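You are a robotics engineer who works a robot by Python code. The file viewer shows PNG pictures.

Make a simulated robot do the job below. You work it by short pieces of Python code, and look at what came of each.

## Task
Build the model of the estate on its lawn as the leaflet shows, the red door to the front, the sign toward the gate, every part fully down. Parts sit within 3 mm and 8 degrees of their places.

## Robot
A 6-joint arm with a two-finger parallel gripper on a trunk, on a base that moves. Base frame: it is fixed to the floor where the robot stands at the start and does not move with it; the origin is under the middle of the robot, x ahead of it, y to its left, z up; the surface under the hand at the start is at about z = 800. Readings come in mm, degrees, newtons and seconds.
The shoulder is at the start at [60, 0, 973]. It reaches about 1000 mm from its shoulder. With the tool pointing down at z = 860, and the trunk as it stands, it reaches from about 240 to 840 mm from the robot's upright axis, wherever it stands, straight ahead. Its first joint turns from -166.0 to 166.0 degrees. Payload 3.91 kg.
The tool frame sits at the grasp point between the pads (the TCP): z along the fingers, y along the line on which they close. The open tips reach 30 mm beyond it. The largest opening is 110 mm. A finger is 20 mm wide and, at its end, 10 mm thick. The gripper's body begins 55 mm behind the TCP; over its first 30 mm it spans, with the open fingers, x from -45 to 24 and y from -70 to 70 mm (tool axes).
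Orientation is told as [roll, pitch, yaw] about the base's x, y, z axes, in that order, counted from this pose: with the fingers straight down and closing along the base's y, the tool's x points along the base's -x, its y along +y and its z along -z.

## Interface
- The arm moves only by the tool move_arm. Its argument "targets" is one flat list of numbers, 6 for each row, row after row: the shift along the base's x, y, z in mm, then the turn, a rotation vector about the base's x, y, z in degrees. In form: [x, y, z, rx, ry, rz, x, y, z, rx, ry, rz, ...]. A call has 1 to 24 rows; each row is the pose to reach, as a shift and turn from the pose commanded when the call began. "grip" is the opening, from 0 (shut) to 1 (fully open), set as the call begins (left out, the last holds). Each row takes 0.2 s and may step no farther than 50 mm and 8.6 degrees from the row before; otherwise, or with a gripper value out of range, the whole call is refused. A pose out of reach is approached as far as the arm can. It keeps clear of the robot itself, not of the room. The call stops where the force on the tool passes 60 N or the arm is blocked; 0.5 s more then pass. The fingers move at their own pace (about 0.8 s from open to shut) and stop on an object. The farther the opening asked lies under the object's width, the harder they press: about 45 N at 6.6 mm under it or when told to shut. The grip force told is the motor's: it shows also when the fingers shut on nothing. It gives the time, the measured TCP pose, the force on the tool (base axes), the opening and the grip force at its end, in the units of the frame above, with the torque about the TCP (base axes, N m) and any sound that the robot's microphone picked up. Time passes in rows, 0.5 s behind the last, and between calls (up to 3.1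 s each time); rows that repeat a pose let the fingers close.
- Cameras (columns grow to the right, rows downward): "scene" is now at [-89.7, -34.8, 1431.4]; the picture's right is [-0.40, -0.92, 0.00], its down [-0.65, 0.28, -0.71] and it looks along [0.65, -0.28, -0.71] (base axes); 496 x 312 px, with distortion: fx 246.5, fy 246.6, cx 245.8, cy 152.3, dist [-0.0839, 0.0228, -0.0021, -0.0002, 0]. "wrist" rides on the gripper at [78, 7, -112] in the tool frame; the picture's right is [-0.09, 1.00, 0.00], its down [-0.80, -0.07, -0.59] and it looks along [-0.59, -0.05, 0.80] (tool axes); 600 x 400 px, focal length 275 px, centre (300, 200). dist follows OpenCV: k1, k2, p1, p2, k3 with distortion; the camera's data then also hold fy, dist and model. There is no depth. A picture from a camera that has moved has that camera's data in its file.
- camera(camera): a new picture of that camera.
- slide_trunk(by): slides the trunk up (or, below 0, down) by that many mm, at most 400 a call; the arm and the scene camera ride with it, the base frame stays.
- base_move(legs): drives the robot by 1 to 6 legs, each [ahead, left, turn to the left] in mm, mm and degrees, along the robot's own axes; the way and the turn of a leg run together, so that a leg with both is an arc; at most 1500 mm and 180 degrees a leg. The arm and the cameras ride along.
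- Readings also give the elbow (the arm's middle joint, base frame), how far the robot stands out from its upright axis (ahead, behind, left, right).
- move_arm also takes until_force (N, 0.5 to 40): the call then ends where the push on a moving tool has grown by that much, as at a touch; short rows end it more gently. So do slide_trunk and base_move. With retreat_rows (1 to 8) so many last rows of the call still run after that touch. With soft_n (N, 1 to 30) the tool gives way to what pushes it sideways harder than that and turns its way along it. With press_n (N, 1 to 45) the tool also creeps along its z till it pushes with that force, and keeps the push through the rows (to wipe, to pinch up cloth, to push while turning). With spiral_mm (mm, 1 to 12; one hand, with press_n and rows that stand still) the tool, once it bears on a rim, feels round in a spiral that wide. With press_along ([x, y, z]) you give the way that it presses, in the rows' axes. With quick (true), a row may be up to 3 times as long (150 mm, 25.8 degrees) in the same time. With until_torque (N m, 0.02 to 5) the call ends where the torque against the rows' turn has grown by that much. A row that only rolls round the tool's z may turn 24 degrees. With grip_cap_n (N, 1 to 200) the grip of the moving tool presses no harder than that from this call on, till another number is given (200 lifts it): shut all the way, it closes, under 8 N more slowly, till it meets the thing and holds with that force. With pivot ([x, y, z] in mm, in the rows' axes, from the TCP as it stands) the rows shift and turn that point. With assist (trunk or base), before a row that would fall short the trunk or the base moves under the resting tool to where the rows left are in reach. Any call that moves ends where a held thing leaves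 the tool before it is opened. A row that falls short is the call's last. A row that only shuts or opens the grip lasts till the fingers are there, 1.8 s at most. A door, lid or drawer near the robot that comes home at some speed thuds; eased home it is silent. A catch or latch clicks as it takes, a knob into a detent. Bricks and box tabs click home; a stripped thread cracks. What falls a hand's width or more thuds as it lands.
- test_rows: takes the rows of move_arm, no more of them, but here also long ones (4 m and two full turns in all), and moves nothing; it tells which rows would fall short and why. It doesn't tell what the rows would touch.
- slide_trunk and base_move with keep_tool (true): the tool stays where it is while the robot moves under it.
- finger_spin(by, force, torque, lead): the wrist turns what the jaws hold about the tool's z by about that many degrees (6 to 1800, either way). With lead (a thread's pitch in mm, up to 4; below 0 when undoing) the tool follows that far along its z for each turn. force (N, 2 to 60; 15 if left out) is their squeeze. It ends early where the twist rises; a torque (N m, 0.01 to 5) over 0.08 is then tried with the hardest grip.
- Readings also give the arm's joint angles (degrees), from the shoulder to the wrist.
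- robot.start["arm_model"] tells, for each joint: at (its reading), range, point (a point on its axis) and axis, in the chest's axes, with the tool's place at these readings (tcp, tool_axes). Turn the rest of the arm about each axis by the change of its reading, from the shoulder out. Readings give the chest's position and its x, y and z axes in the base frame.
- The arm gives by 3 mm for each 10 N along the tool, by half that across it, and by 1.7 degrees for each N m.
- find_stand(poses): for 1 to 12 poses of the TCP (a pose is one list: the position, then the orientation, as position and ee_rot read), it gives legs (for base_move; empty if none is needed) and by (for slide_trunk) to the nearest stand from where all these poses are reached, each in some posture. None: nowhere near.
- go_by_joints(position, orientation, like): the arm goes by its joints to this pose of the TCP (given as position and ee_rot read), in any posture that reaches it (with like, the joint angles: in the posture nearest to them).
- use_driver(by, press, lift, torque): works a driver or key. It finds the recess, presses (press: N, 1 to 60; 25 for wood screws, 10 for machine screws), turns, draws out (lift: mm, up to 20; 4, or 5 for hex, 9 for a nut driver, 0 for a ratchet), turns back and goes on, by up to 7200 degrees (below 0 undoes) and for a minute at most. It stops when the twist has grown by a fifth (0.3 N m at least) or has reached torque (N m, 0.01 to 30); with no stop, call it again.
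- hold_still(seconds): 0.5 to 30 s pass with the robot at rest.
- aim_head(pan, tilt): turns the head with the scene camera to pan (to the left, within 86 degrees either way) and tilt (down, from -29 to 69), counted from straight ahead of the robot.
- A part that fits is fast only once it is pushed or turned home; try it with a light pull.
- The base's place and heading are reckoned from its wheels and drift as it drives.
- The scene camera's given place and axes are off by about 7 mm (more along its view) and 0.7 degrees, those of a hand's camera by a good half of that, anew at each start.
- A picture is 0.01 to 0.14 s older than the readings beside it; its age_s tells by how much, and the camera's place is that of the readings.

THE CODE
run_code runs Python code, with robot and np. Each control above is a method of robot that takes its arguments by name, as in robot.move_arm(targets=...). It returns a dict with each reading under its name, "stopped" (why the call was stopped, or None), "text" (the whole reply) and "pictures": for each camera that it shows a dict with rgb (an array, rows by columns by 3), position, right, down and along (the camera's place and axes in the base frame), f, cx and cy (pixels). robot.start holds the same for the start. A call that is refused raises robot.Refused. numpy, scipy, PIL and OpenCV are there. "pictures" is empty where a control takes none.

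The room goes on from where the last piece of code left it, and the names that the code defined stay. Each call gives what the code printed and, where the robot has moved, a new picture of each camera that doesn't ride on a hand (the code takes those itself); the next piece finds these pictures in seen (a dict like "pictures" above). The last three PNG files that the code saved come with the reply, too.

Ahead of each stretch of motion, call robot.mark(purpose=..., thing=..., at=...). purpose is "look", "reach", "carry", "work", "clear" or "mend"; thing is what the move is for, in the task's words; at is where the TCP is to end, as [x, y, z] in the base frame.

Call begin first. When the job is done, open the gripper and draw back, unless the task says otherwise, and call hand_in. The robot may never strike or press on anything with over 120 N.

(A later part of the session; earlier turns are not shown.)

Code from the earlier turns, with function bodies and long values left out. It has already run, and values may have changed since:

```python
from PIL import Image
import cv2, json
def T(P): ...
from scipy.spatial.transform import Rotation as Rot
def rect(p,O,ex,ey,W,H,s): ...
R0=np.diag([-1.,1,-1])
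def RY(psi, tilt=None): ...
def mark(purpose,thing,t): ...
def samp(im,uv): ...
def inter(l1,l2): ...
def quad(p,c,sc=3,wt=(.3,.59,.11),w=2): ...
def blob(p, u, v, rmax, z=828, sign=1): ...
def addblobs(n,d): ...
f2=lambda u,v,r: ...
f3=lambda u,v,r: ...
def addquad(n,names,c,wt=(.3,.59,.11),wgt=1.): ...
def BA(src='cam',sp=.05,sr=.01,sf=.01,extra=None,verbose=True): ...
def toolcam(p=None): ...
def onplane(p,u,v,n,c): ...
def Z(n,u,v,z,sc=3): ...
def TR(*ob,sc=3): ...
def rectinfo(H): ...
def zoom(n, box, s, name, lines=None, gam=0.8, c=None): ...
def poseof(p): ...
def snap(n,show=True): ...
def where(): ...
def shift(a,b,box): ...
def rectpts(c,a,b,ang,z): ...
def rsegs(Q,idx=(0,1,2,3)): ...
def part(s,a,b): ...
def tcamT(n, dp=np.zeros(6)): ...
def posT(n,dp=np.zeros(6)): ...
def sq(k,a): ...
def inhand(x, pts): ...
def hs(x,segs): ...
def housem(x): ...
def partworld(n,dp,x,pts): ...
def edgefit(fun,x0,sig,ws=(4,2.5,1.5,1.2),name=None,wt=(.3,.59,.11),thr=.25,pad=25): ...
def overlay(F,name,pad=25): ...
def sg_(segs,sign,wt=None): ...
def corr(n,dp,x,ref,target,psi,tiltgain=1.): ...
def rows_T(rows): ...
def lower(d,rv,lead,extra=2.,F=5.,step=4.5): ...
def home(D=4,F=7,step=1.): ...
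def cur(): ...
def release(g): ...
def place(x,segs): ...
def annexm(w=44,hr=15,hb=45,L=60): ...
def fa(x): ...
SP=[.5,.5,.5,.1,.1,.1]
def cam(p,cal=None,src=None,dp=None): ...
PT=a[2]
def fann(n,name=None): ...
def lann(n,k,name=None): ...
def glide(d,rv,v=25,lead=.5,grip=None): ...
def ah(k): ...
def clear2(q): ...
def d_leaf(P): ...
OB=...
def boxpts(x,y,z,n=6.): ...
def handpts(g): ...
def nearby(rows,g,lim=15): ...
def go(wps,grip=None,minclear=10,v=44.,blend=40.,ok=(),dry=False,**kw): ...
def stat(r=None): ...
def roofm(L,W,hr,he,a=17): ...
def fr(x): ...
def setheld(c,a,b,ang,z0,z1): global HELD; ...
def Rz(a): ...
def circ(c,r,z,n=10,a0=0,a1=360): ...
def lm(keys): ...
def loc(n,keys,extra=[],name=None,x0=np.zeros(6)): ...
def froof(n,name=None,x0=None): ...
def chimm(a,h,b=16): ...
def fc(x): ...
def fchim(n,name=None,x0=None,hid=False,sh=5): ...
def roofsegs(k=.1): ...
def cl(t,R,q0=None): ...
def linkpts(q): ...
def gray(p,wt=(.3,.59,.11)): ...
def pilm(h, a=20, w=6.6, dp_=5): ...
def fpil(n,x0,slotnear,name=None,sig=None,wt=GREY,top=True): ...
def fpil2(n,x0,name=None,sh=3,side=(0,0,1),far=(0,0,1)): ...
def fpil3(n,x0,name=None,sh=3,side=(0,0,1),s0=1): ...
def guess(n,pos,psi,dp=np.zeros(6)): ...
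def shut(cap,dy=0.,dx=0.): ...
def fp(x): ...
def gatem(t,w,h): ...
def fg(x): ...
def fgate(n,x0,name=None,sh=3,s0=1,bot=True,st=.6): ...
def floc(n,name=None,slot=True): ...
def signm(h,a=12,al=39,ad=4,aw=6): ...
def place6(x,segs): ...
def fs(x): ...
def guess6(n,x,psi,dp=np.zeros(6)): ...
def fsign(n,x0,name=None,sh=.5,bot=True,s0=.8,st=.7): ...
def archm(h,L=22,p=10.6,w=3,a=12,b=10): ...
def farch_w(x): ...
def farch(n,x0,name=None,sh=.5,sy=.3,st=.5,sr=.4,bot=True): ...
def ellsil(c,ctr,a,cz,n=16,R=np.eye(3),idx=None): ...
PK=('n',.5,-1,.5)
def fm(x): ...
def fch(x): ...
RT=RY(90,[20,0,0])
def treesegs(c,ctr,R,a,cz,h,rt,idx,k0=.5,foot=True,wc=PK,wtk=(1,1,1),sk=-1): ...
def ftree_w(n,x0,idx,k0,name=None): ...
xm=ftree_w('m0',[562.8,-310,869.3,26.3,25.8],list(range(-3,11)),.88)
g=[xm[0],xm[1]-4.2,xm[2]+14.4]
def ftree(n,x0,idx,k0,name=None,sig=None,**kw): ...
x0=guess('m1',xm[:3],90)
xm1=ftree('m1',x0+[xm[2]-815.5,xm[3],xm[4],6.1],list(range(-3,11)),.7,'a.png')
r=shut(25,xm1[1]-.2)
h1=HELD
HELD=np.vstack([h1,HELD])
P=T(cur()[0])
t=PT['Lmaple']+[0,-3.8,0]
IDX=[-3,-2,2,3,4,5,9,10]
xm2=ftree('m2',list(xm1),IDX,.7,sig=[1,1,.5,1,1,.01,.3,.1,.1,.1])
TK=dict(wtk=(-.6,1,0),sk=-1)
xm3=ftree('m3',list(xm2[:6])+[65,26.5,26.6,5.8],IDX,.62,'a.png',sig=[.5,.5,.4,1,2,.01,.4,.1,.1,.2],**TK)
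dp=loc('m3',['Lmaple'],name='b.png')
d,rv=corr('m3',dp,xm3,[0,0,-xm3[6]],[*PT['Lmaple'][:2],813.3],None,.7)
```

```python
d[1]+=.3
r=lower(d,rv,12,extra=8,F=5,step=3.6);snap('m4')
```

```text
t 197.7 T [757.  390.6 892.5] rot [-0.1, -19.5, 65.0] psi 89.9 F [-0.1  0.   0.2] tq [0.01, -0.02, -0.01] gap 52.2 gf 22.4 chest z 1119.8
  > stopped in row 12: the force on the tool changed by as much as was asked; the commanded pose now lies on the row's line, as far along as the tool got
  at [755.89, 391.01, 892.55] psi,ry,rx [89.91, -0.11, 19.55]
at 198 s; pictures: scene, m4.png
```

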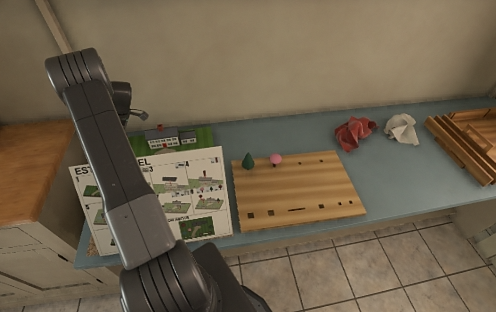

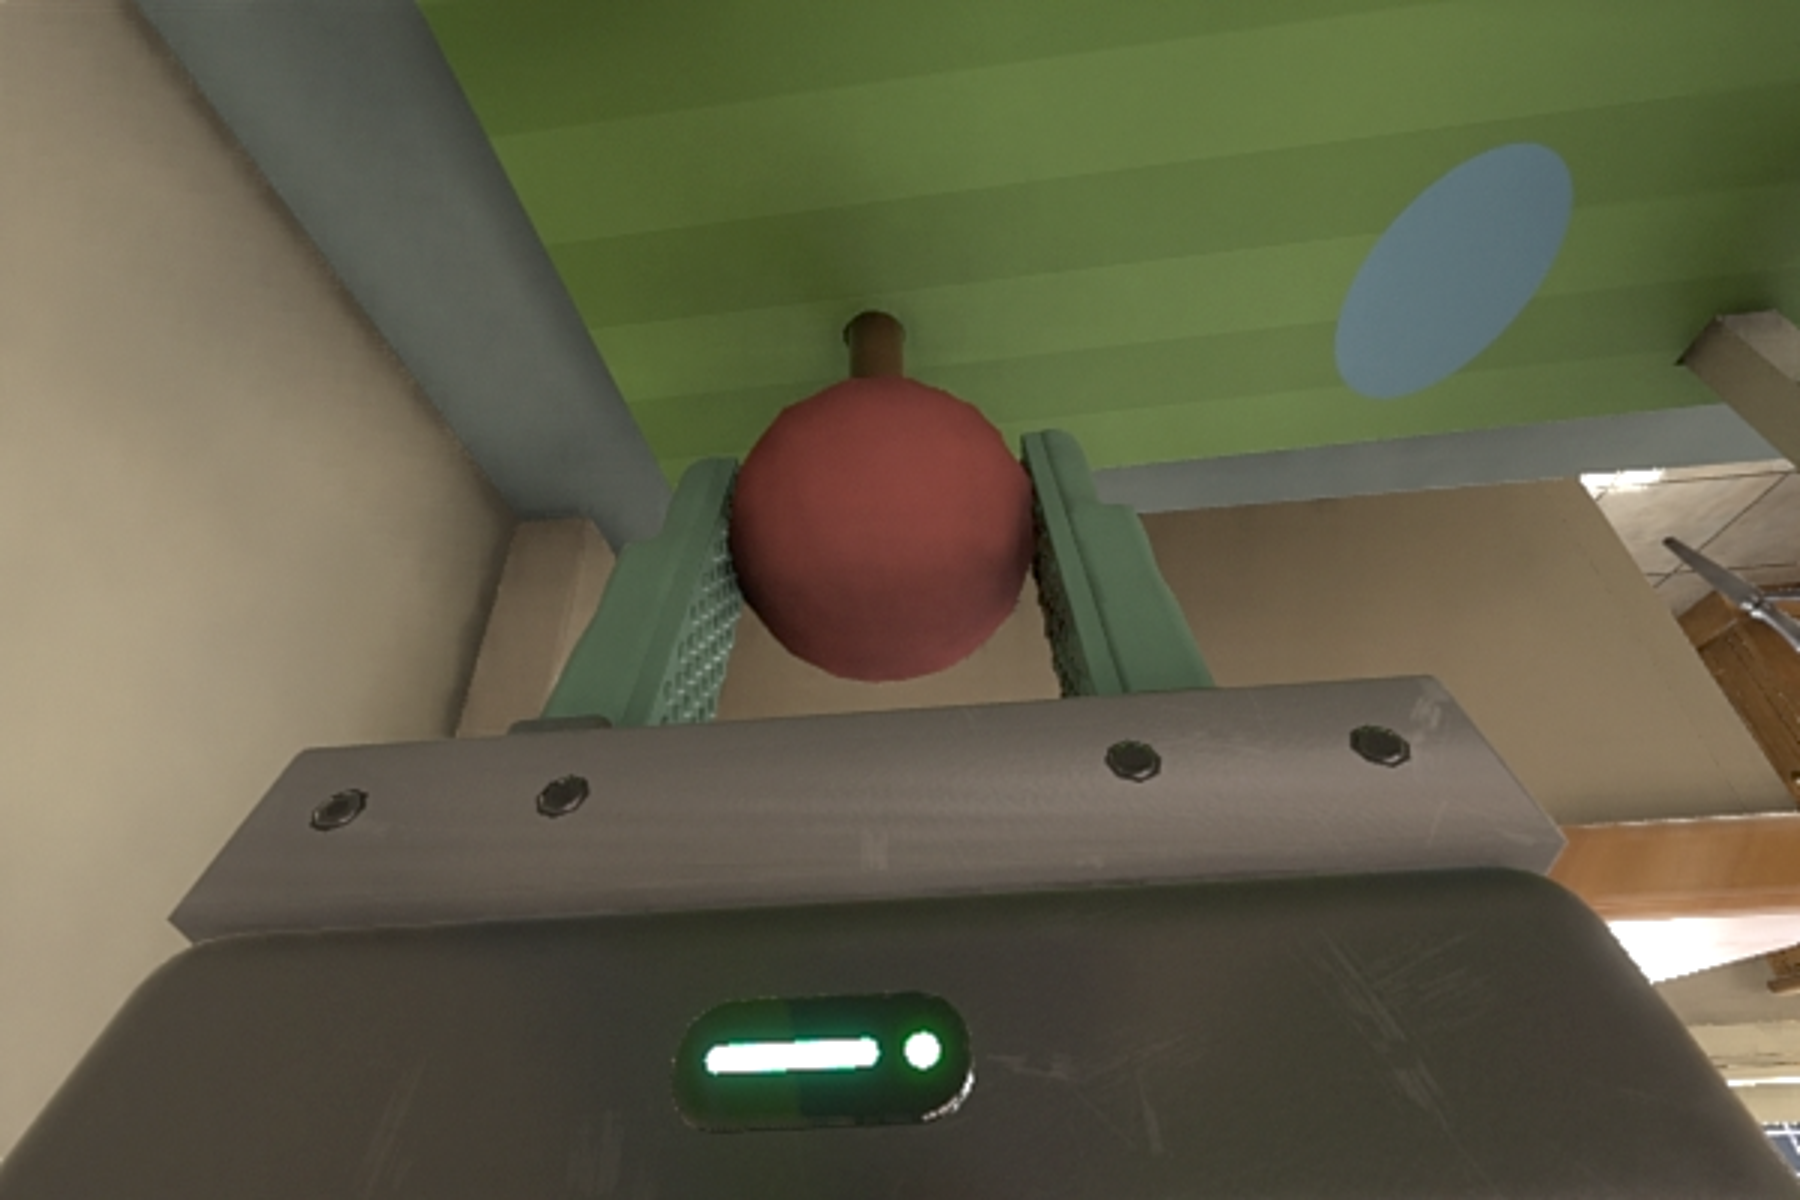

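```python
HELD=None
mark('clear','the dark red tree',[756,385,965])
release(68);snap('m5',False)
x=ftree('m5',list(xm3[:6])+[54.1,26.5,26.6,5.9],IDX,.7,sig=[2,2,.5,3,3,.01,.4,.1,.1,.2],**TK);print(partworld('m5',np.zeros(6),x,[[0,0,0],[0,0,-54]]))
OB['maple']=(755.6,394.7,26,20,0,905);OB['cherry']=(566.3,-205,23,18,0,876)
mark('reach','the pink tree',[566,-209,873])
go([([756,385,970],RT),([680,250,1005],RT),([620,-100,1005],RT),([570,-205,985],RT),([566,-217,935],RT)],blend=30);where()
snap('k0',False)
xk=ftree_w('k0',[566,-205,858.5,23.2,17.2],list(range(-3,11)),.88,'a.png')
g=[xk[0],xk[1]-4.2,xk[2]+14.4]
go([([g[0],g[1]-4,g[2]+28],RT),(g,RT)],v=25,blend=10,grip=62);where();snap('k1')
x0=guess('k1',xk[:3],90);print(np.round(x0,2))
xk1=ftree('k1',x0+[xk[2]-815.5,xk[3],xk[4],6.1],list(range(-3,11)),.7,'b.png')
```

```text
t 198.3 T [755.2 391.6 894.3] rot [0.0, -19.5, 64.9] psi 89.8 F [-0.  -1.1 -0.4] tq [0.01, -0.01, -0.02] gap 68.6 gf 0.0 chest z 1119.8
  > mean force: [0.1, -0.13, 0.05]
fit [-1.31, -0.21, -15.44, 0.16, 19.85, 0.1, 54.1, 26.47, 26.58, 5.87] 
  sd [0.22, 0.08, 0.32, 0.18, 0.45, 0.01, 0.4, 0.09, 0.09, 0.13] 
  res [-0.2, 0.1, -0.1, 0.2, -0.3, 0.0, 0.0, 0.1, -0.1, 0.5, 0.1, 0.1, -0.4]
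[[755.7 395.5 878.7]
 [755.5 395.2 824.7]]
rows 20 clear 25 ('glgr', 'wall', array([755.7, 386.9, 944.5])) ikerr 0.0 jointmargin 38 q [  61.    59.9    0.    62.2   17.1   70.7 -133.6]
  near {'maple': (8.2, [756.0, 391.0, 902.0])}
t 203.4 T [ 566.  -217.1  933.3] rot [0.1, -20.1, 64.9] psi 89.8 F [ 0.1  0.7 -0.2] tq [-0.02, 0.01, 0.01] gap 68.6 gf 0.0 chest z 1117.7
  at [565.95, -217.64, 933.51] psi,ry,rx [89.85, 0.0, 20.09]
fit [565.44, -204.6, 859.53, 22.96, 17.47] 
  sd [0.06, 0.14, 0.22, 0.08, 0.38] 
  res [0.1, 0.2, 0.1, -0.4, 0.3, 0.2, -0.4, 0.0, -0.1, -0.1, -0.4, 0.1, -0.3, 0.0, 0.3, -0.4, -0.4, 0.2, -0.1]
rows 5 clear 138 ('f0f1', 'leaflet', array([ 565.4, -208.8,  873.9])) ikerr 0.0 jointmargin 37 q [  60.3   64.9    0.    63.4   17.9   64.6 -135. ]
  near {'cherry': (7.1, [565.0, -211.0, 890.0])}
t 204.7 T [ 566.1 -208.   874.4] rot [0.3, -20.1, 65.4] psi 90.3 F [-0.3  0.3  0.1] tq [-0.04, -0.02, -0.01] gap 63.5 gf 0.0 chest z 1117.7
  at [565.8, -207.75, 874.32] psi,ry,rx [90.28, 0.41, 20.18]
[ -2.1   0.3 -15.   -0.4  20.2  -0.3]
fit [-2.05, 0.23, -15.12, -0.34, 20.43, -0.35, 44.27, 22.72, 17.4, 5.99] 
  sd [0.34, 0.07, 0.55, 0.19, 0.4, 0.01, 0.38, 0.12, 0.18, 0.14] 
  res [0.2, 0.1, -0.1, -0.3, 0.2, 0.3, -1.5, -0.3, 0.2, 0.1, -0.4, 0.3, -0.1, -0.0, 0.6, 1.1, -0.3, 0.2, -0.1]
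at 205 s; pictures: scene, a.png, k1.png, b.png
```

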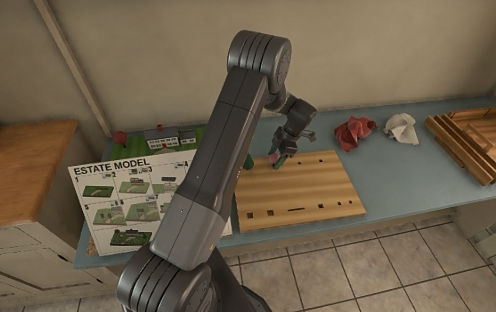

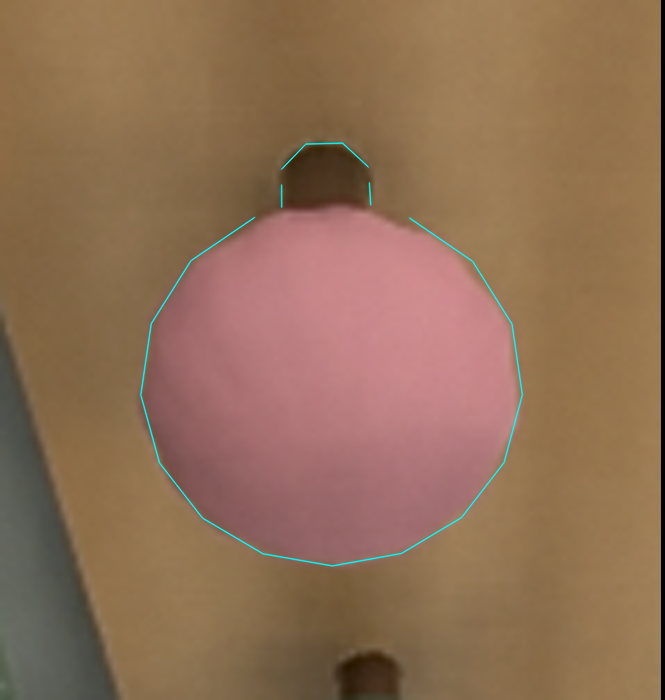

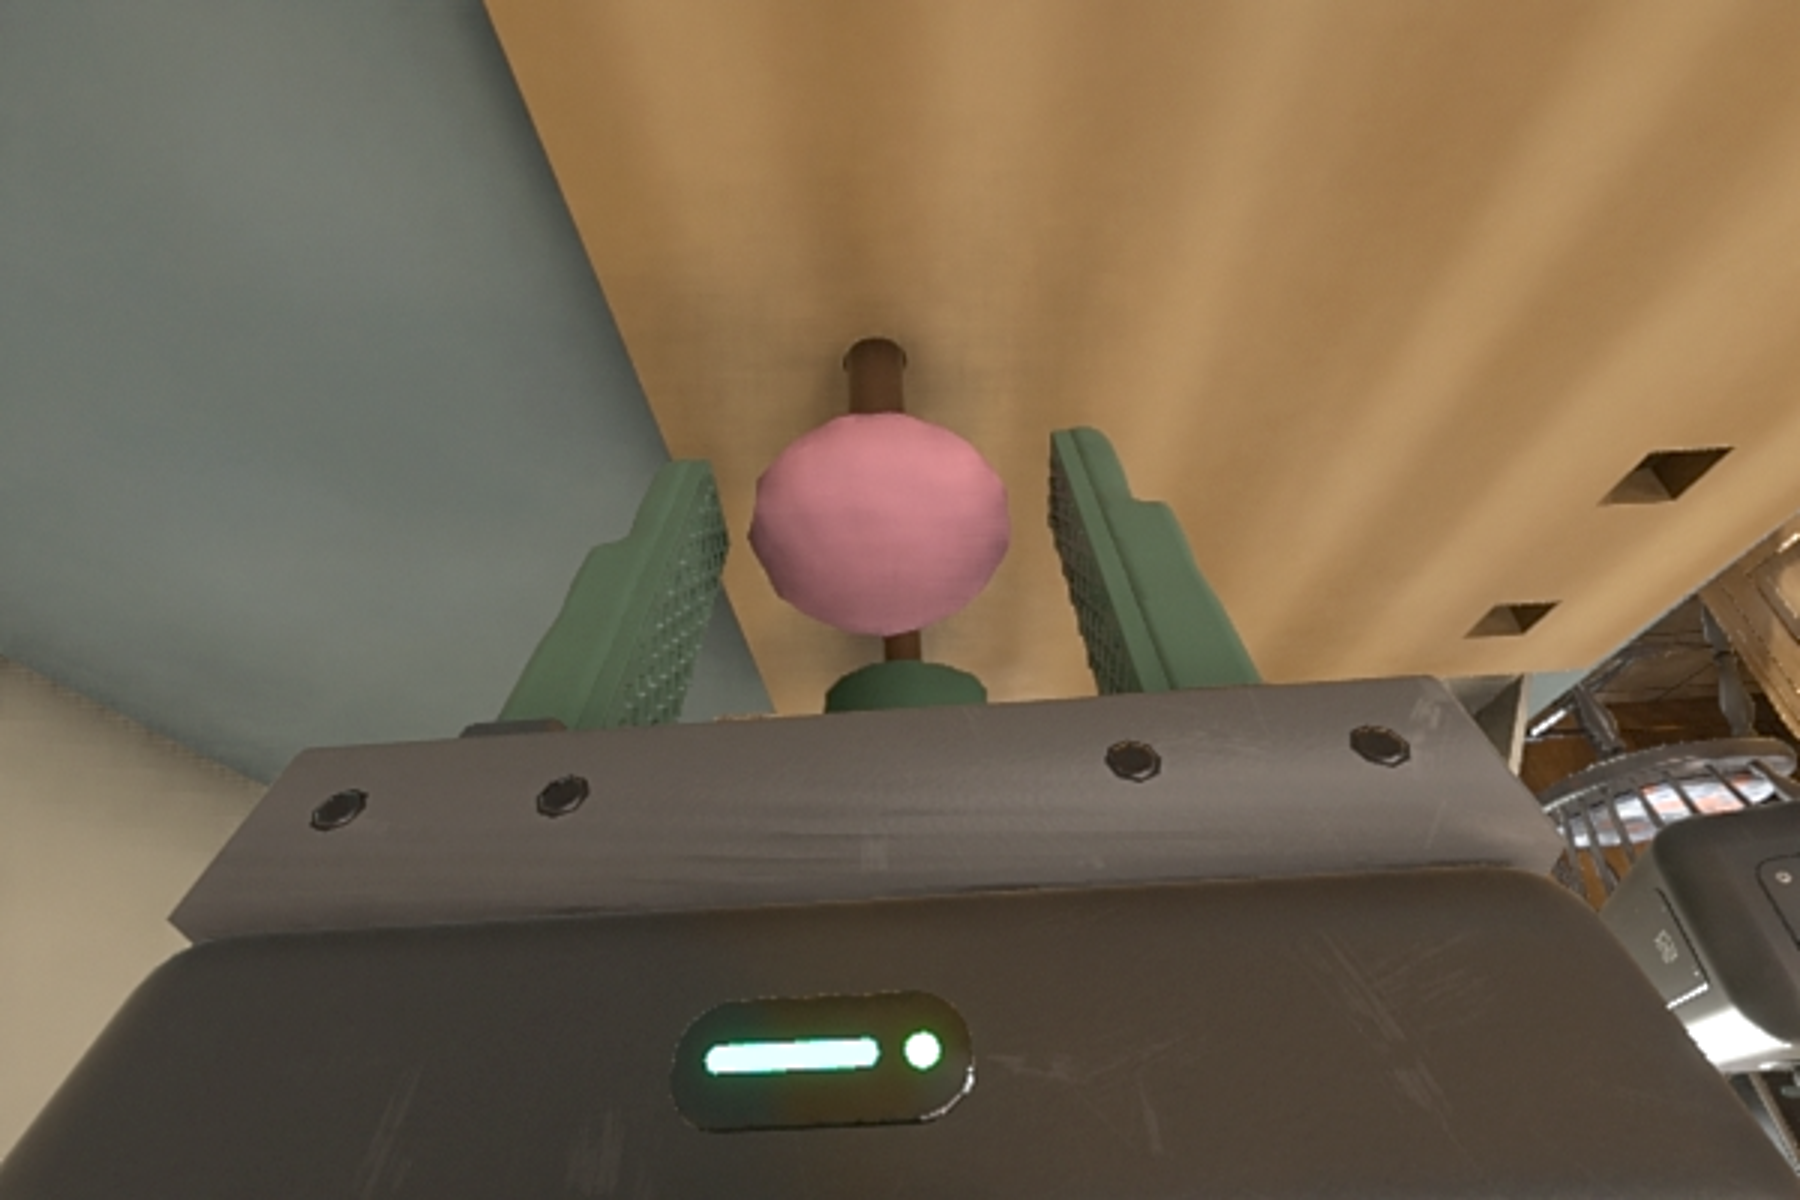

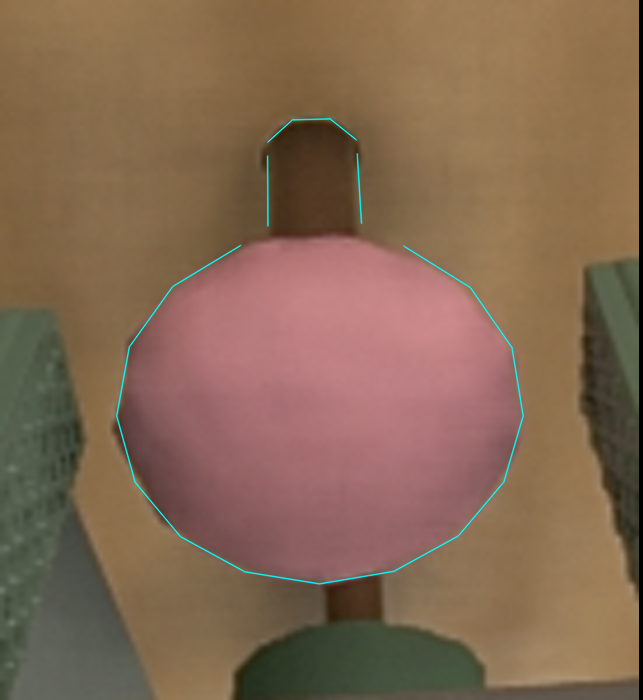

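```python
r=shut(25,xk1[1]-.25);snap('k2',False)
assert 40<r['finger_gap']<48
del OB['cherry'];setheld(xk,6,6,0,803,845);h1=HELD;setheld(xk,21,21,0,843,877);HELD=np.vstack([h1,HELD])
P=T(cur()[0]);t=PT['Lcherry']+[0,-3.2,0]
mark('carry','the pink tree',[t[0],t[1],883])
go([([P[0],P[1],920],cur()[1]),([610,-185,990],RT),([660,-40,1000],RT),([665,250,985],RT),([t[0],t[1],965],RT),([t[0],t[1],918],RT)],blend=25,ok=('board',),minclear=15);where()
snap('k3',False)
xk2=ftree('k2',list(xk1),IDX,.7,sig=[1,1,.5,1,1,.01,.3,.1,.1,.1])
xk3=ftree('k3',list(xk2[:6])+[55,22.75,17.4,5.7],IDX,.62,'a.png',sig=[.5,.5,.4,1,2,.01,.4,.1,.1,.2],**TK)
dp=loc('k3',['Lcherry'],name='b.png')
d,rv=corr('k3',dp,xk3,[0,0,-xk3[6]],[*PT['Lcherry'][:2],813.3],None,.7)
if np.abs(d[:2]).max()<3 and np.abs(rv).max()<1.5:
    d[1]+=.3;r=lower(d,rv,12,extra=8,F=5,step=3.6);snap('k4')
```

```text
t 207.1 T [ 566.  -207.8  874.6] rot [0.2, -20.4, 65.5] psi 90.4 F [-0.2  0.8 -0.4] tq [-0.01, 0.0, -0.02] gap 43.7 gf 25.3 chest z 1117.7
  > mean force: [-0.04, -0.03, -0.15]
rows 19 clear 101 ('shel', 'shelf', array([672.8, 323.9, 918. ])) ikerr 0.0 jointmargin 37 q [  6.2  57.8   0.   69.1  25.2  49.2 -87.2]
  near {'board': (0.0, [566.0, -208.0, 883.0])}
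t 211.9 T [672.4 324.1 919. ] rot [-0.1, -19.7, 65.0] psi 89.9 F [-0.5 -0.  -0.2] tq [0.02, 0.01, 0.0] gap 43.7 gf 25.1 chest z 1117.8
  at [672.5, 323.72, 918.85] psi,ry,rx [89.9, -0.1, 19.68]
fit [-1.68, 0.29, -15.12, -0.49, 21.58, -0.35, 44.39, 22.7, 17.39, 5.95] 
  sd [0.21, 0.09, 0.34, 0.22, 0.39, 0.01, 0.28, 0.09, 0.09, 0.09] 
  res [0.1, -0.2, 0.0, -1.5, -0.6, 0.4, -0.3, 0.1, 0.9, 0.5, -0.0, 0.1, -0.3]
fit [-1.55, 0.32, -14.64, -0.41, 19.97, -0.35, 55.05, 22.85, 17.45, 5.75] 
  sd [0.19, 0.09, 0.29, 0.15, 0.38, 0.01, 0.38, 0.08, 0.09, 0.09] 
  res [-0.0, -0.9, -0.3, -0.1, -0.3, 0.1, -0.5, -0.1, 0.0, -0.0, -0.1, -0.1, 0.1]
fit [0.52, -1.09, -0.53, -0.03, -0.01, -0.01] 
  sd [0.21, 0.43, 0.59, 0.12, 0.12, 0.2] 
  res [-0.1, 0.0, 0.0, -0.1, -0.1, -0.1, 0.1, -0.2, -0.0, -0.1]
part at [673.13, 325.77, 848.96] shift [0.07, 1.06, -35.68] turn [0.23, 0.29, -0.0]
t 214.9 T [673.4 324.5 883.9] rot [0.3, -20.0, 64.9] psi 89.8 F [ 0.6 -1.   0. ] tq [-0.01, -0.01, 0.03] gap 43.7 gf 25.2 chest z 1117.7
  > stopped in row 12: the force on the tool changed by as much as was asked; the commanded pose now lies on the row's line, as far along as the tool got
  at [673.33, 323.92, 883.3] psi,ry,rx [89.78, 0.2, 20.02]
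at 215 s; pictures: scene, a.png, b.png, k4.png
```

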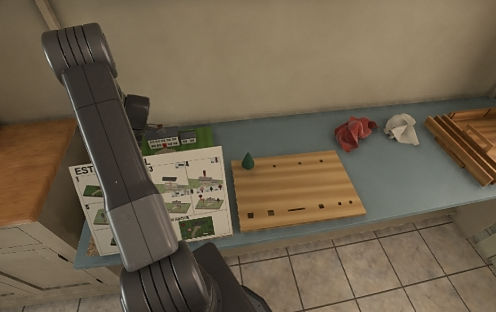

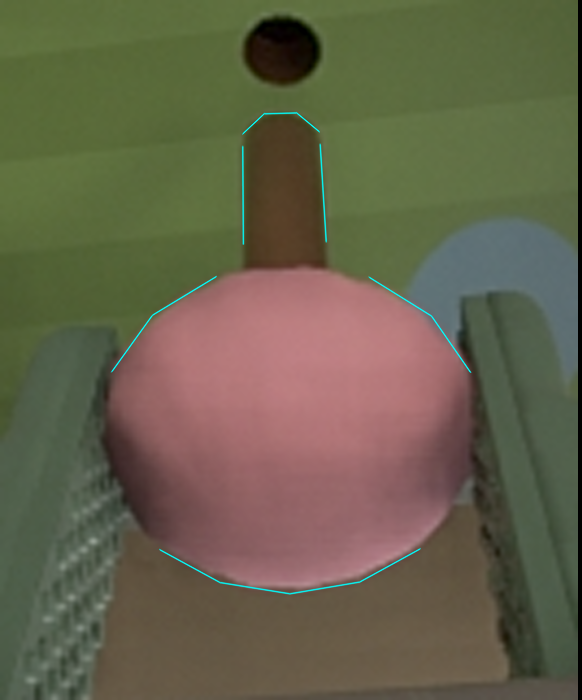

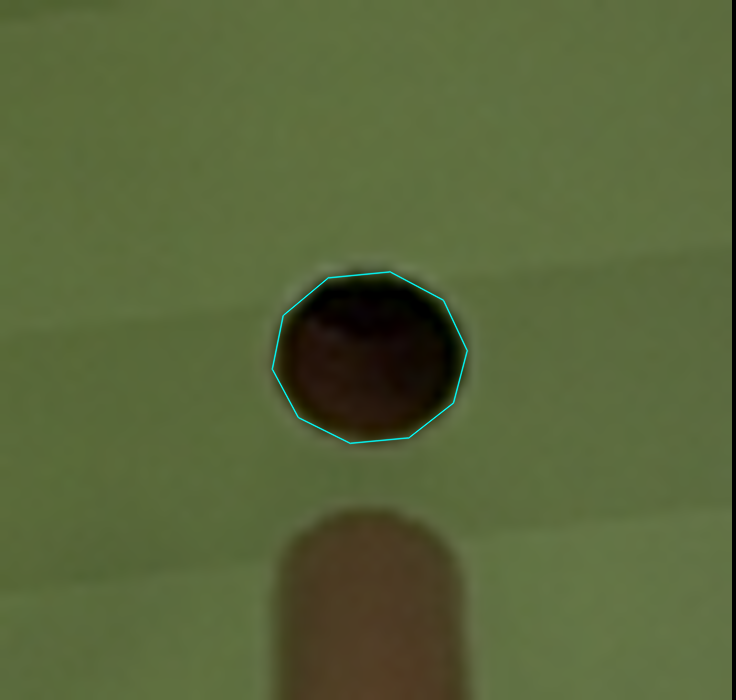

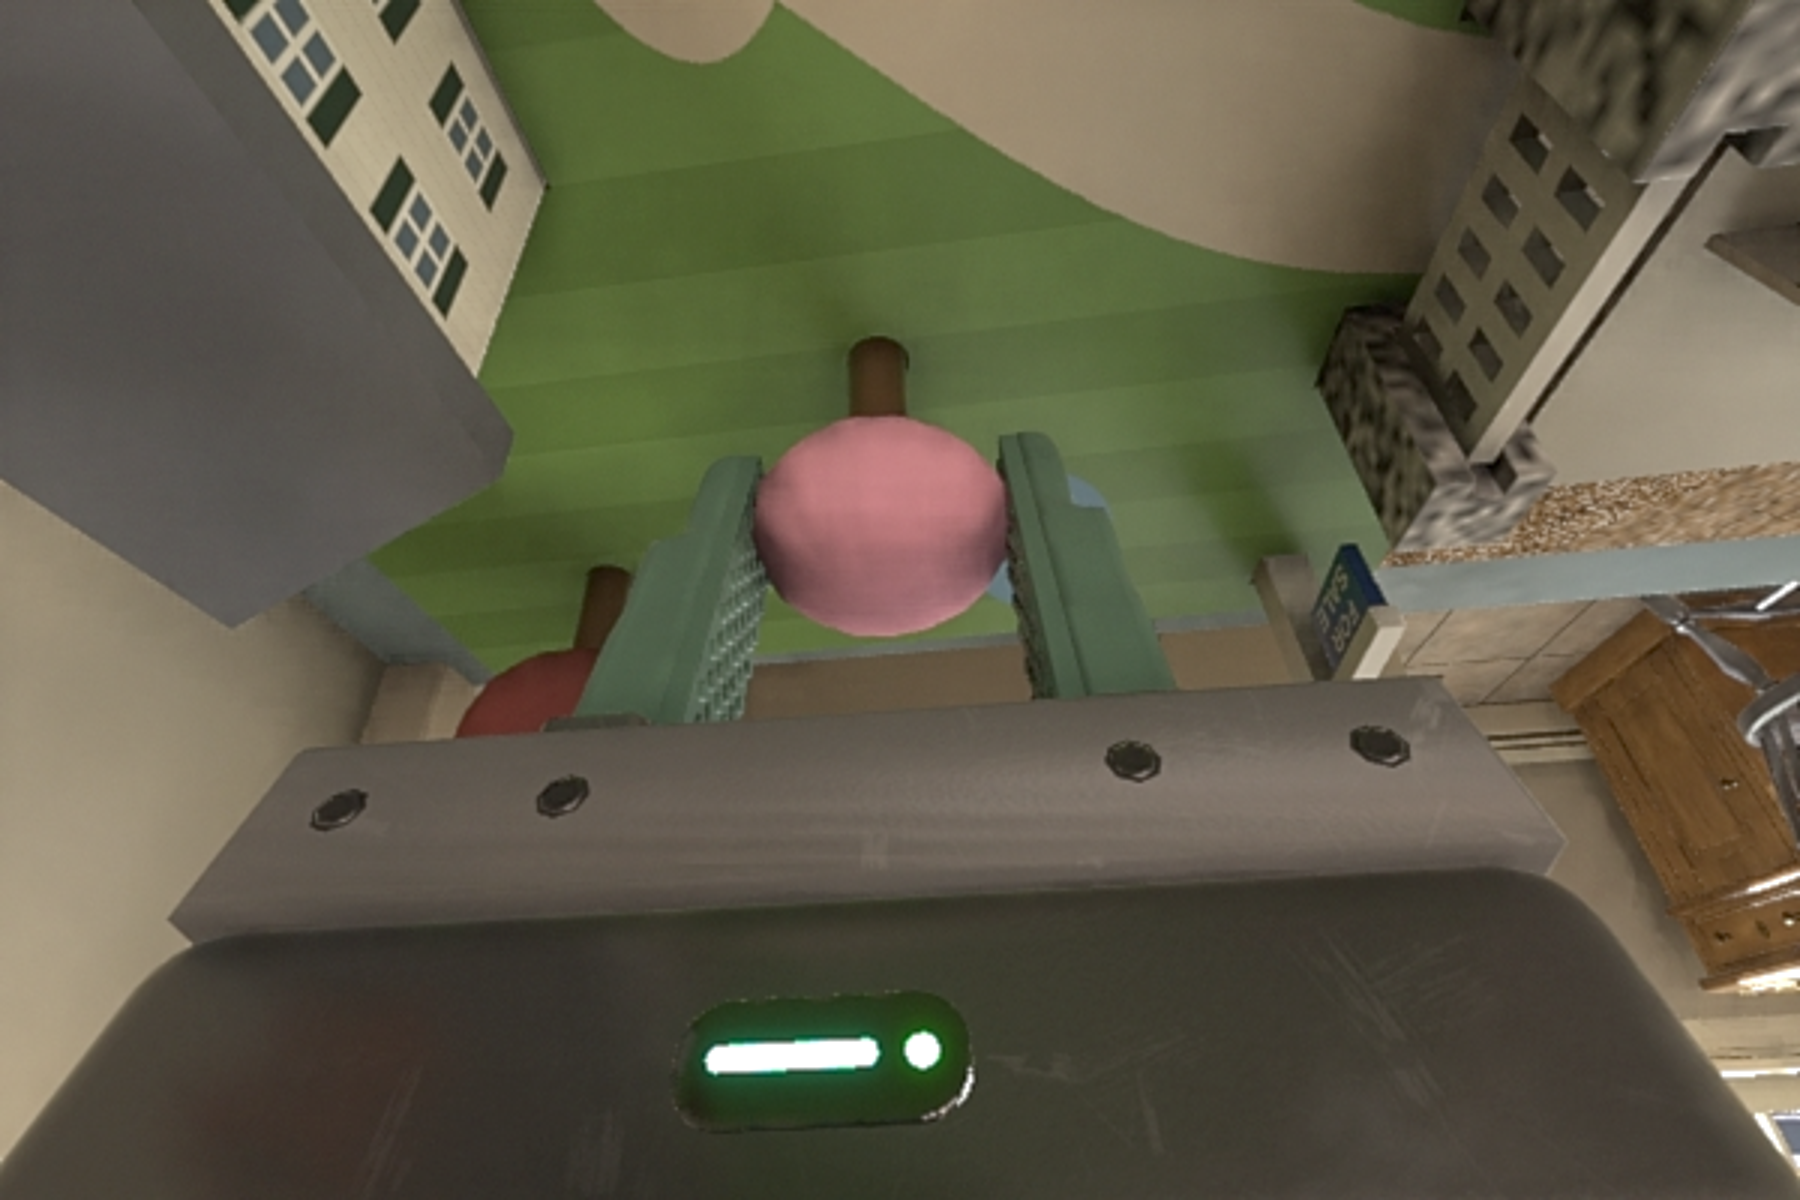

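```python
FC=np.array([567.9,-99.8,0]);ims=[]
for n in ('b1','q0','c0','h1','k0'):
    c=tcamT(n);v=FC-c['position'];v[2]=0;v/=np.linalg.norm(v);e=np.array([v[1],-v[0],0])
    im=rect(c,FC+[0,0,925]-e*35,e,np.array([0,0,-1.]),70,120,5);im=np.clip(255*(im/255.)**.7,0,255).astype(np.uint8)
    for z in range(810,925,10):cv2.line(im,(0,(925-z)*5),(25,(925-z)*5),(255,255,0),1);cv2.putText(im,str(z),(26,(925-z)*5+4),0,.4,(255,255,0))
    cv2.line(im,(175,0),(175,600),(0,255,255),1);ims.append(im);print(n,np.degrees(np.arctan2(c['position'][2]-850,np.linalg.norm((FC-c['position'])[:2]))))
Image.fromarray(np.hstack(ims)).save('a.png')
```

```text
b1 52.402289345332015
q0 33.10261526150545
c0 29.580563742914016
h1 21.774046825592727
k0 34.91148548786974
at 215 s; pictures: a.png
```

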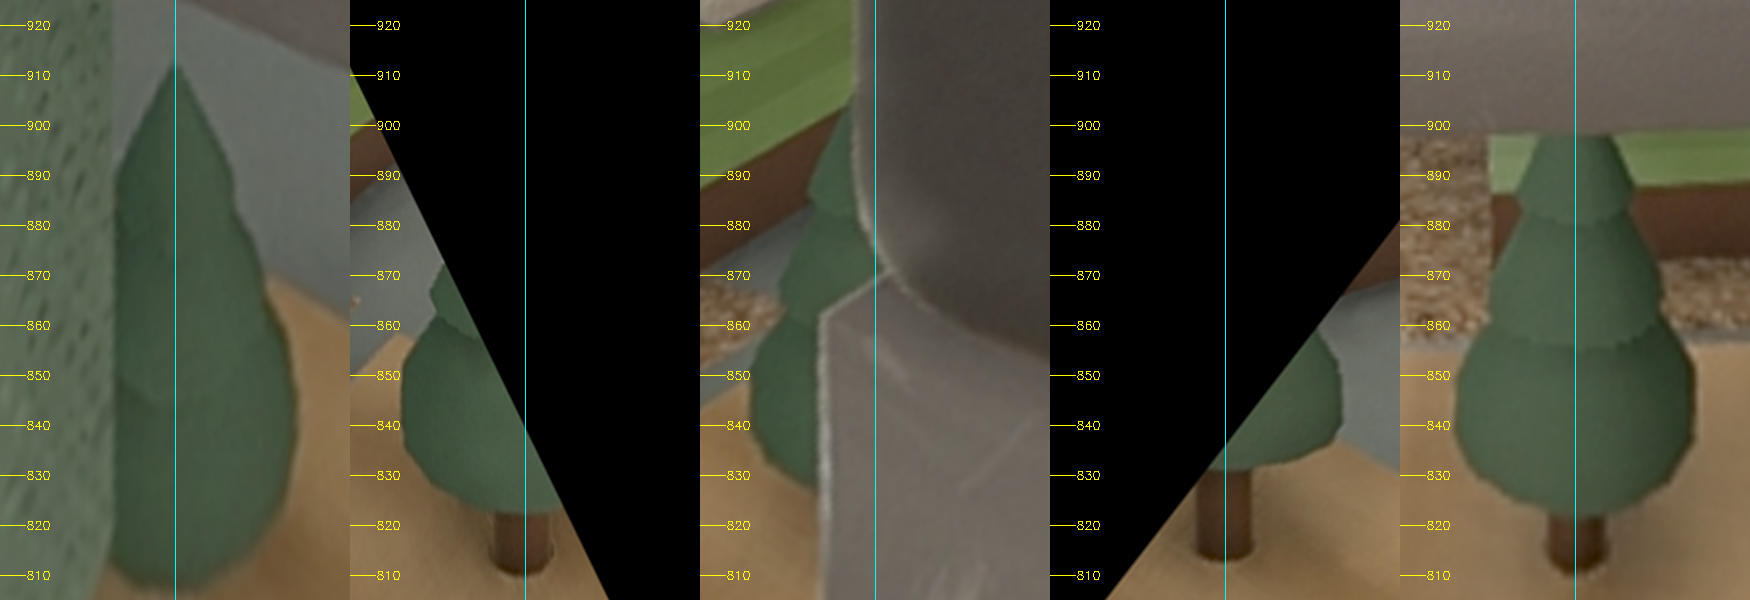

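```python
HELD=None
mark('clear','the pink tree',[673,320,950])
release(64);snap('k5',False)
x=ftree('k5',list(xk3[:6])+[44.2,22.75,17.4,5.9],IDX,.7,sig=[2,2,.5,3,3,.01,.4,.1,.1,.2],**TK);print(partworld('k5',np.zeros(6),x,[[0,0,0],[0,0,-44]]))
OB['cherry']=(672.8,327.1,23,18,0,886)
OB['fir']=(567.9,-99.8,24,20,0,868);OB['fir2']=(567.9,-99.8,14,12,0,893);OB['fir3']=(567.9,-99.8,3,3,0,914)
RF=RY(90,[28,0,0])
mark('reach','the fir',[567.9,-107.8,862.2])
go([([673,320,955],RT),([650,120,995],RY(90,[24,0,0])),([585,-100,990],RF),([567.9,-118,945],RF)],blend=30,grip=68);where()
snap('f0')
```

```text
t 215.7 T [673.3 324.8 884.1] rot [0.4, -20.1, 64.8] psi 89.7 F [-0.8  0.2 -0.2] tq [0.05, -0.02, 0.01] gap 63.5 gf 0.1 chest z 1117.8
  > mean force: [0.08, -0.14, -0.11]
fit [-3.13, 0.48, -14.23, -0.34, 20.35, -0.35, 44.29, 22.83, 17.43, 5.76] 
  sd [0.21, 0.09, 0.34, 0.19, 0.5, 0.01, 0.38, 0.09, 0.09, 0.11] 
  res [0.0, -0.3, 0.0, -0.2, -0.2, 0.0, -0.4, 0.1, 0.1, 0.2, -0.1, 0.2, -0.4]
[[672.7 326.2 869.1]
 [672.6 326.  825.1]]
rows 15 clear 74 ('glgr', 'leaflet', array([614.8,   0.8, 992.3])) ikerr 0.0 jointmargin 39 q [  55.3   55.6    0.    70.5   25.5   70.8 -132.5]
  near {'cherry': (10.6, [673.0, 324.0, 892.0])}
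t 219.3 T [ 569.3 -117.6  944.5] rot [-0.3, -28.0, 65.2] psi 90.1 F [ 0.2 -0.1  0.7] tq [-0.01, -0.03, -0.01] gap 67.6 gf 0.1 chest z 1118.0
  at [568.86, -117.65, 944.76] psi,ry,rx [90.05, -0.21, 27.93]
at 219 s; pictures: scene, f0.png
```

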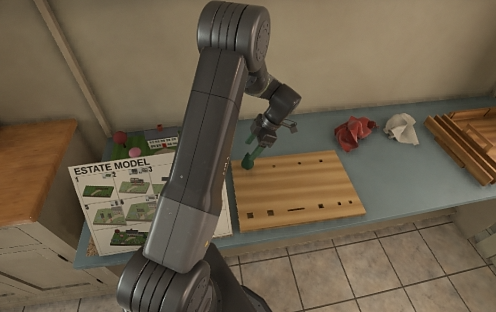

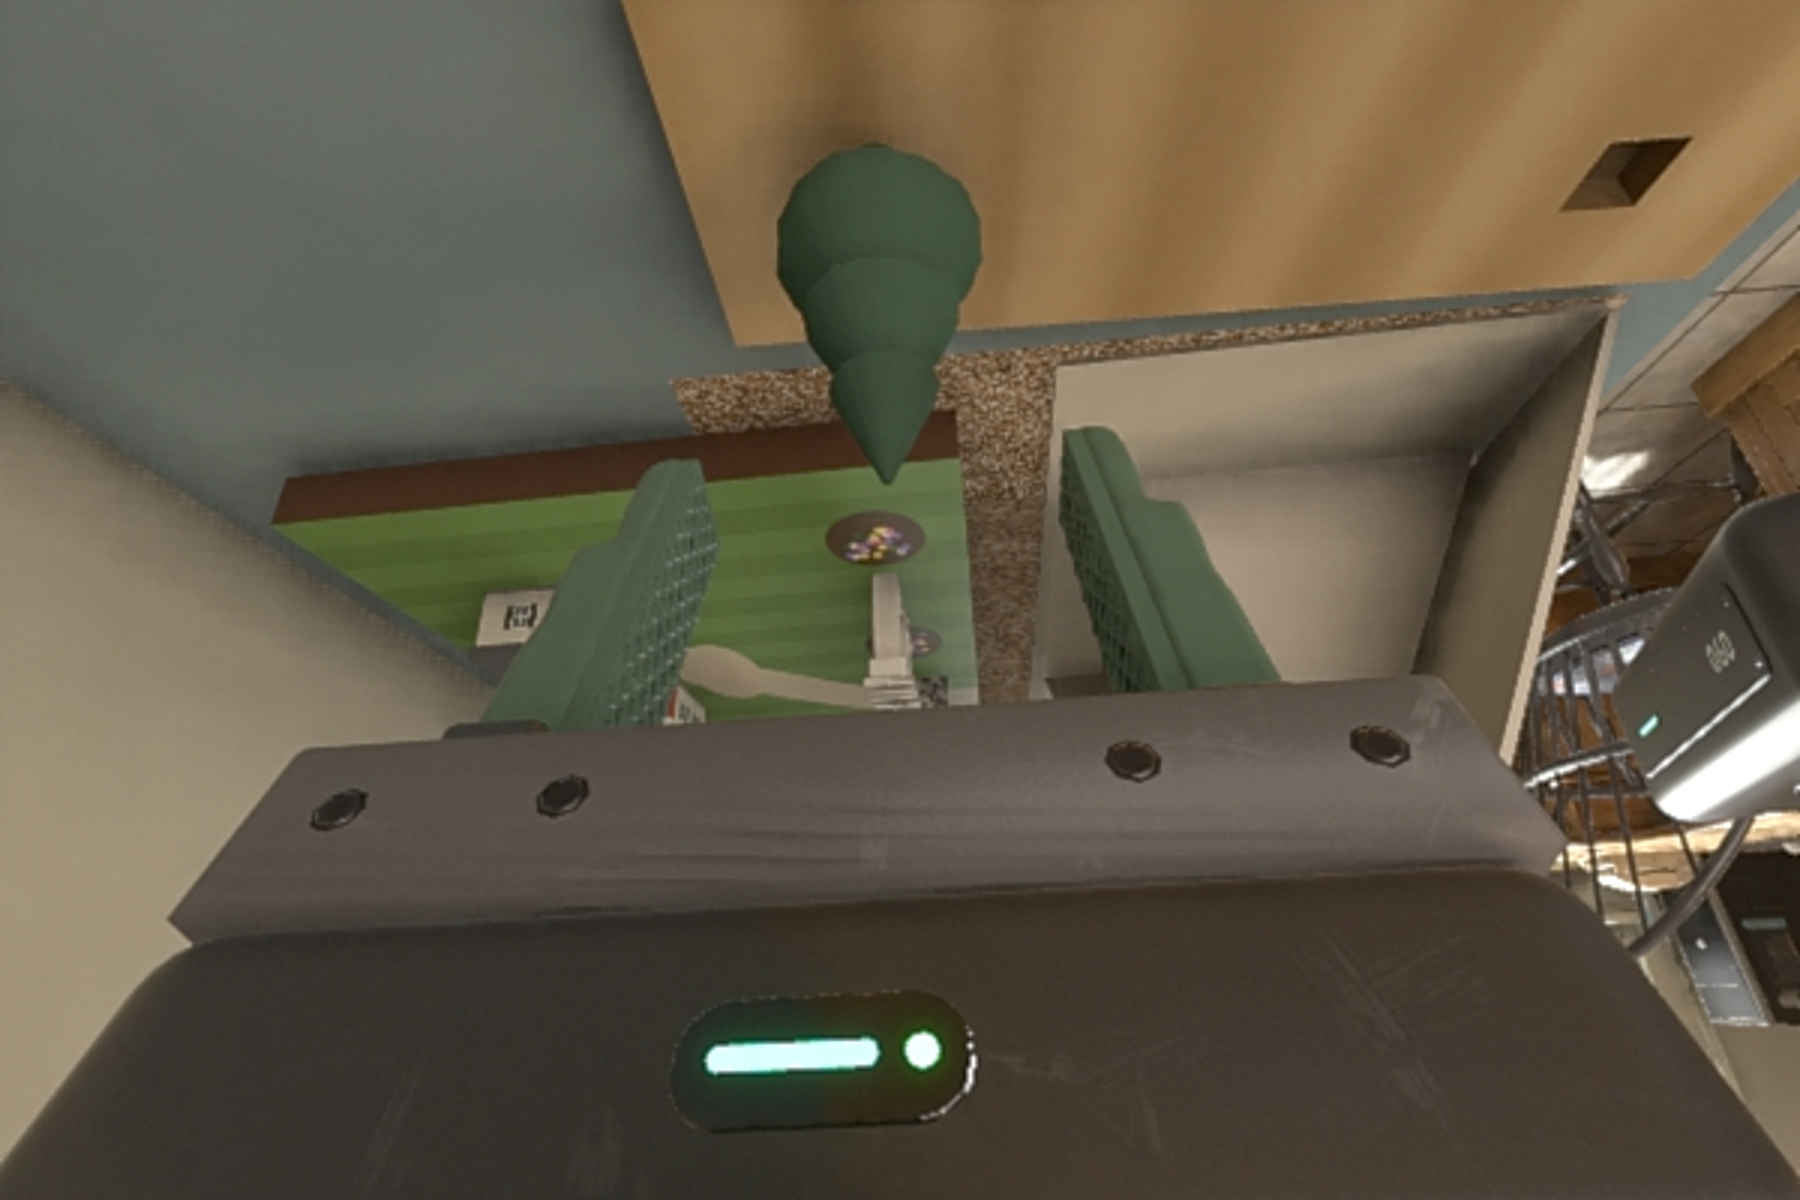

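```python
def firsegs(c,ctr,R,r,h,rt,k0=.6,trunk=True,span=1.5,sk=-1,wtk=(1,1,1),sc=-1,wc=(1,0,0)):
    o=R.T@(c['position']-ctr);an=np.arctan2(o[1],o[0]);W=lambda t,z,r:ctr+R@np.array([r*np.cos(an+t),r*np.sin(an+t),z])
    S=[]
    for a,b in ((span,.3),(-.3,-span)):
        ts=np.linspace(a,b,4);S+=[(W(ts[i],0,r*1.013),W(ts[i+1],0,r*1.013)) for i in range(3)]
    return sg_(S,sc,wc)+(treesegs(c,ctr,R,1,1,h,rt,[],k0,wtk=wtk,sk=sk) if trunk else [])
def ff(x): return [(tcamT('f0'),firsegs(tcamT('f0'),x[:3],np.eye(3),x[3],x[2]-815.5,6.1,trunk=False))]+[(tcamT(n,x[4+6*i:10+6*i]),firsegs(tcamT(n),x[:3],np.eye(3),x[3],x[2]-815.5,6.1,.8)) for i,n in enumerate(('k0','k1'))]
xf=edgefit(ff,[567.9,-99.8,841.5,24]+[0]*12,[1,.7,3,1]+SP*2)
print('tip',onplane(tcamT('f0'),887/3,485/3,[0,1,0],xf[1]))
g=[xf[0],xf[1]-7.5,xf[2]+17]
go([([g[0],g[1]-3,g[2]+35],RF),(g,RF)],v=25,blend=10);where();snap('f1')
def ffir(n,x0,k0,name=None,sig=None,**kw):
    c=toolcam(n)
    return edgefit(lambda x:[(c,firsegs(c,R0@x[:3],R0@Rot.from_rotvec(x[3:6],degrees=True).as_matrix(),x[7],x[6],x[8],k0,**kw))],x0,sig or [1,1,.7,.5,.5,.01,.5,.3,.2],name=name,ws=(4,3,2,1.5))
x0=guess('f1',xf[:3],90);print(np.round(x0,2))
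xf1=ffir('f1',x0+[xf[2]-815.5,xf[3],6.0],.7,'a.png')
```

```text
fit [568.02, -99.17, 842.27, 23.83, 0.07, 0.39, 0.42, 0.04, 0.0, -0.01, 0.17, 0.47, 0.75, 0.08, 0.01, -0.01] 
  sd [0.13, 0.27, 0.31, 0.15, 0.27, 0.41, 0.38, 0.09, 0.09, 0.09, 0.24, 0.44, 0.33, 0.1, 0.1, 0.09] 
  res [0.0, 0.6, -0.2, 1.0, 0.3, -0.4, -0.1, -0.1, -0.6, -0.1, -0.3, -0.4, 0.0, 0.5, 0.1, -0.1, 0.2, 0.3, 0.1, -0.2, 0.2, -0.1, -0.3, 0.2, -1.4, -0.5, -1.4]
tip [568.3 -99.2 912.5]
rows 6 clear 98 ('f0f1', 'leaflet', array([ 568. , -106.7,  859.3])) ikerr 0.0 jointmargin 36 q [  54.3   64.     0.    70.8   27.4   62.6 -135.9]
  near {'fir': (9.6, [568.0, -110.0, 895.0]), 'fir3': (7.5, [568.0, -107.0, 859.0]), 'board': (10.7, [568.0, -107.0, 859.0])}
t 221.0 T [ 567.6 -108.1  859.5] rot [-0.1, -28.1, 65.2] psi 90.1 F [ 0.7 -1.1 -0.2] tq [0.02, 0.07, -0.04] gap 67.6 gf 0.0 chest z 1118.0
  at [567.68, -107.87, 858.98] psi,ry,rx [90.06, -0.08, 28.02]
[ -0.2  -0.3 -18.9   0.1  28.   -0. ]
fit [-0.72, -0.04, -18.89, -0.01, 28.04, -0.04, 26.82, 23.99, 5.89] 
  sd [0.36, 0.09, 0.62, 0.24, 0.42, 0.01, 0.33, 0.16, 0.12] 
  res [0.0, 0.3, -0.7, 0.2, 0.0, -0.4, 0.0, 0.5, -0.0, 0.1, -0.3]
at 221 s; pictures: scene, f1.png, a.png
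```

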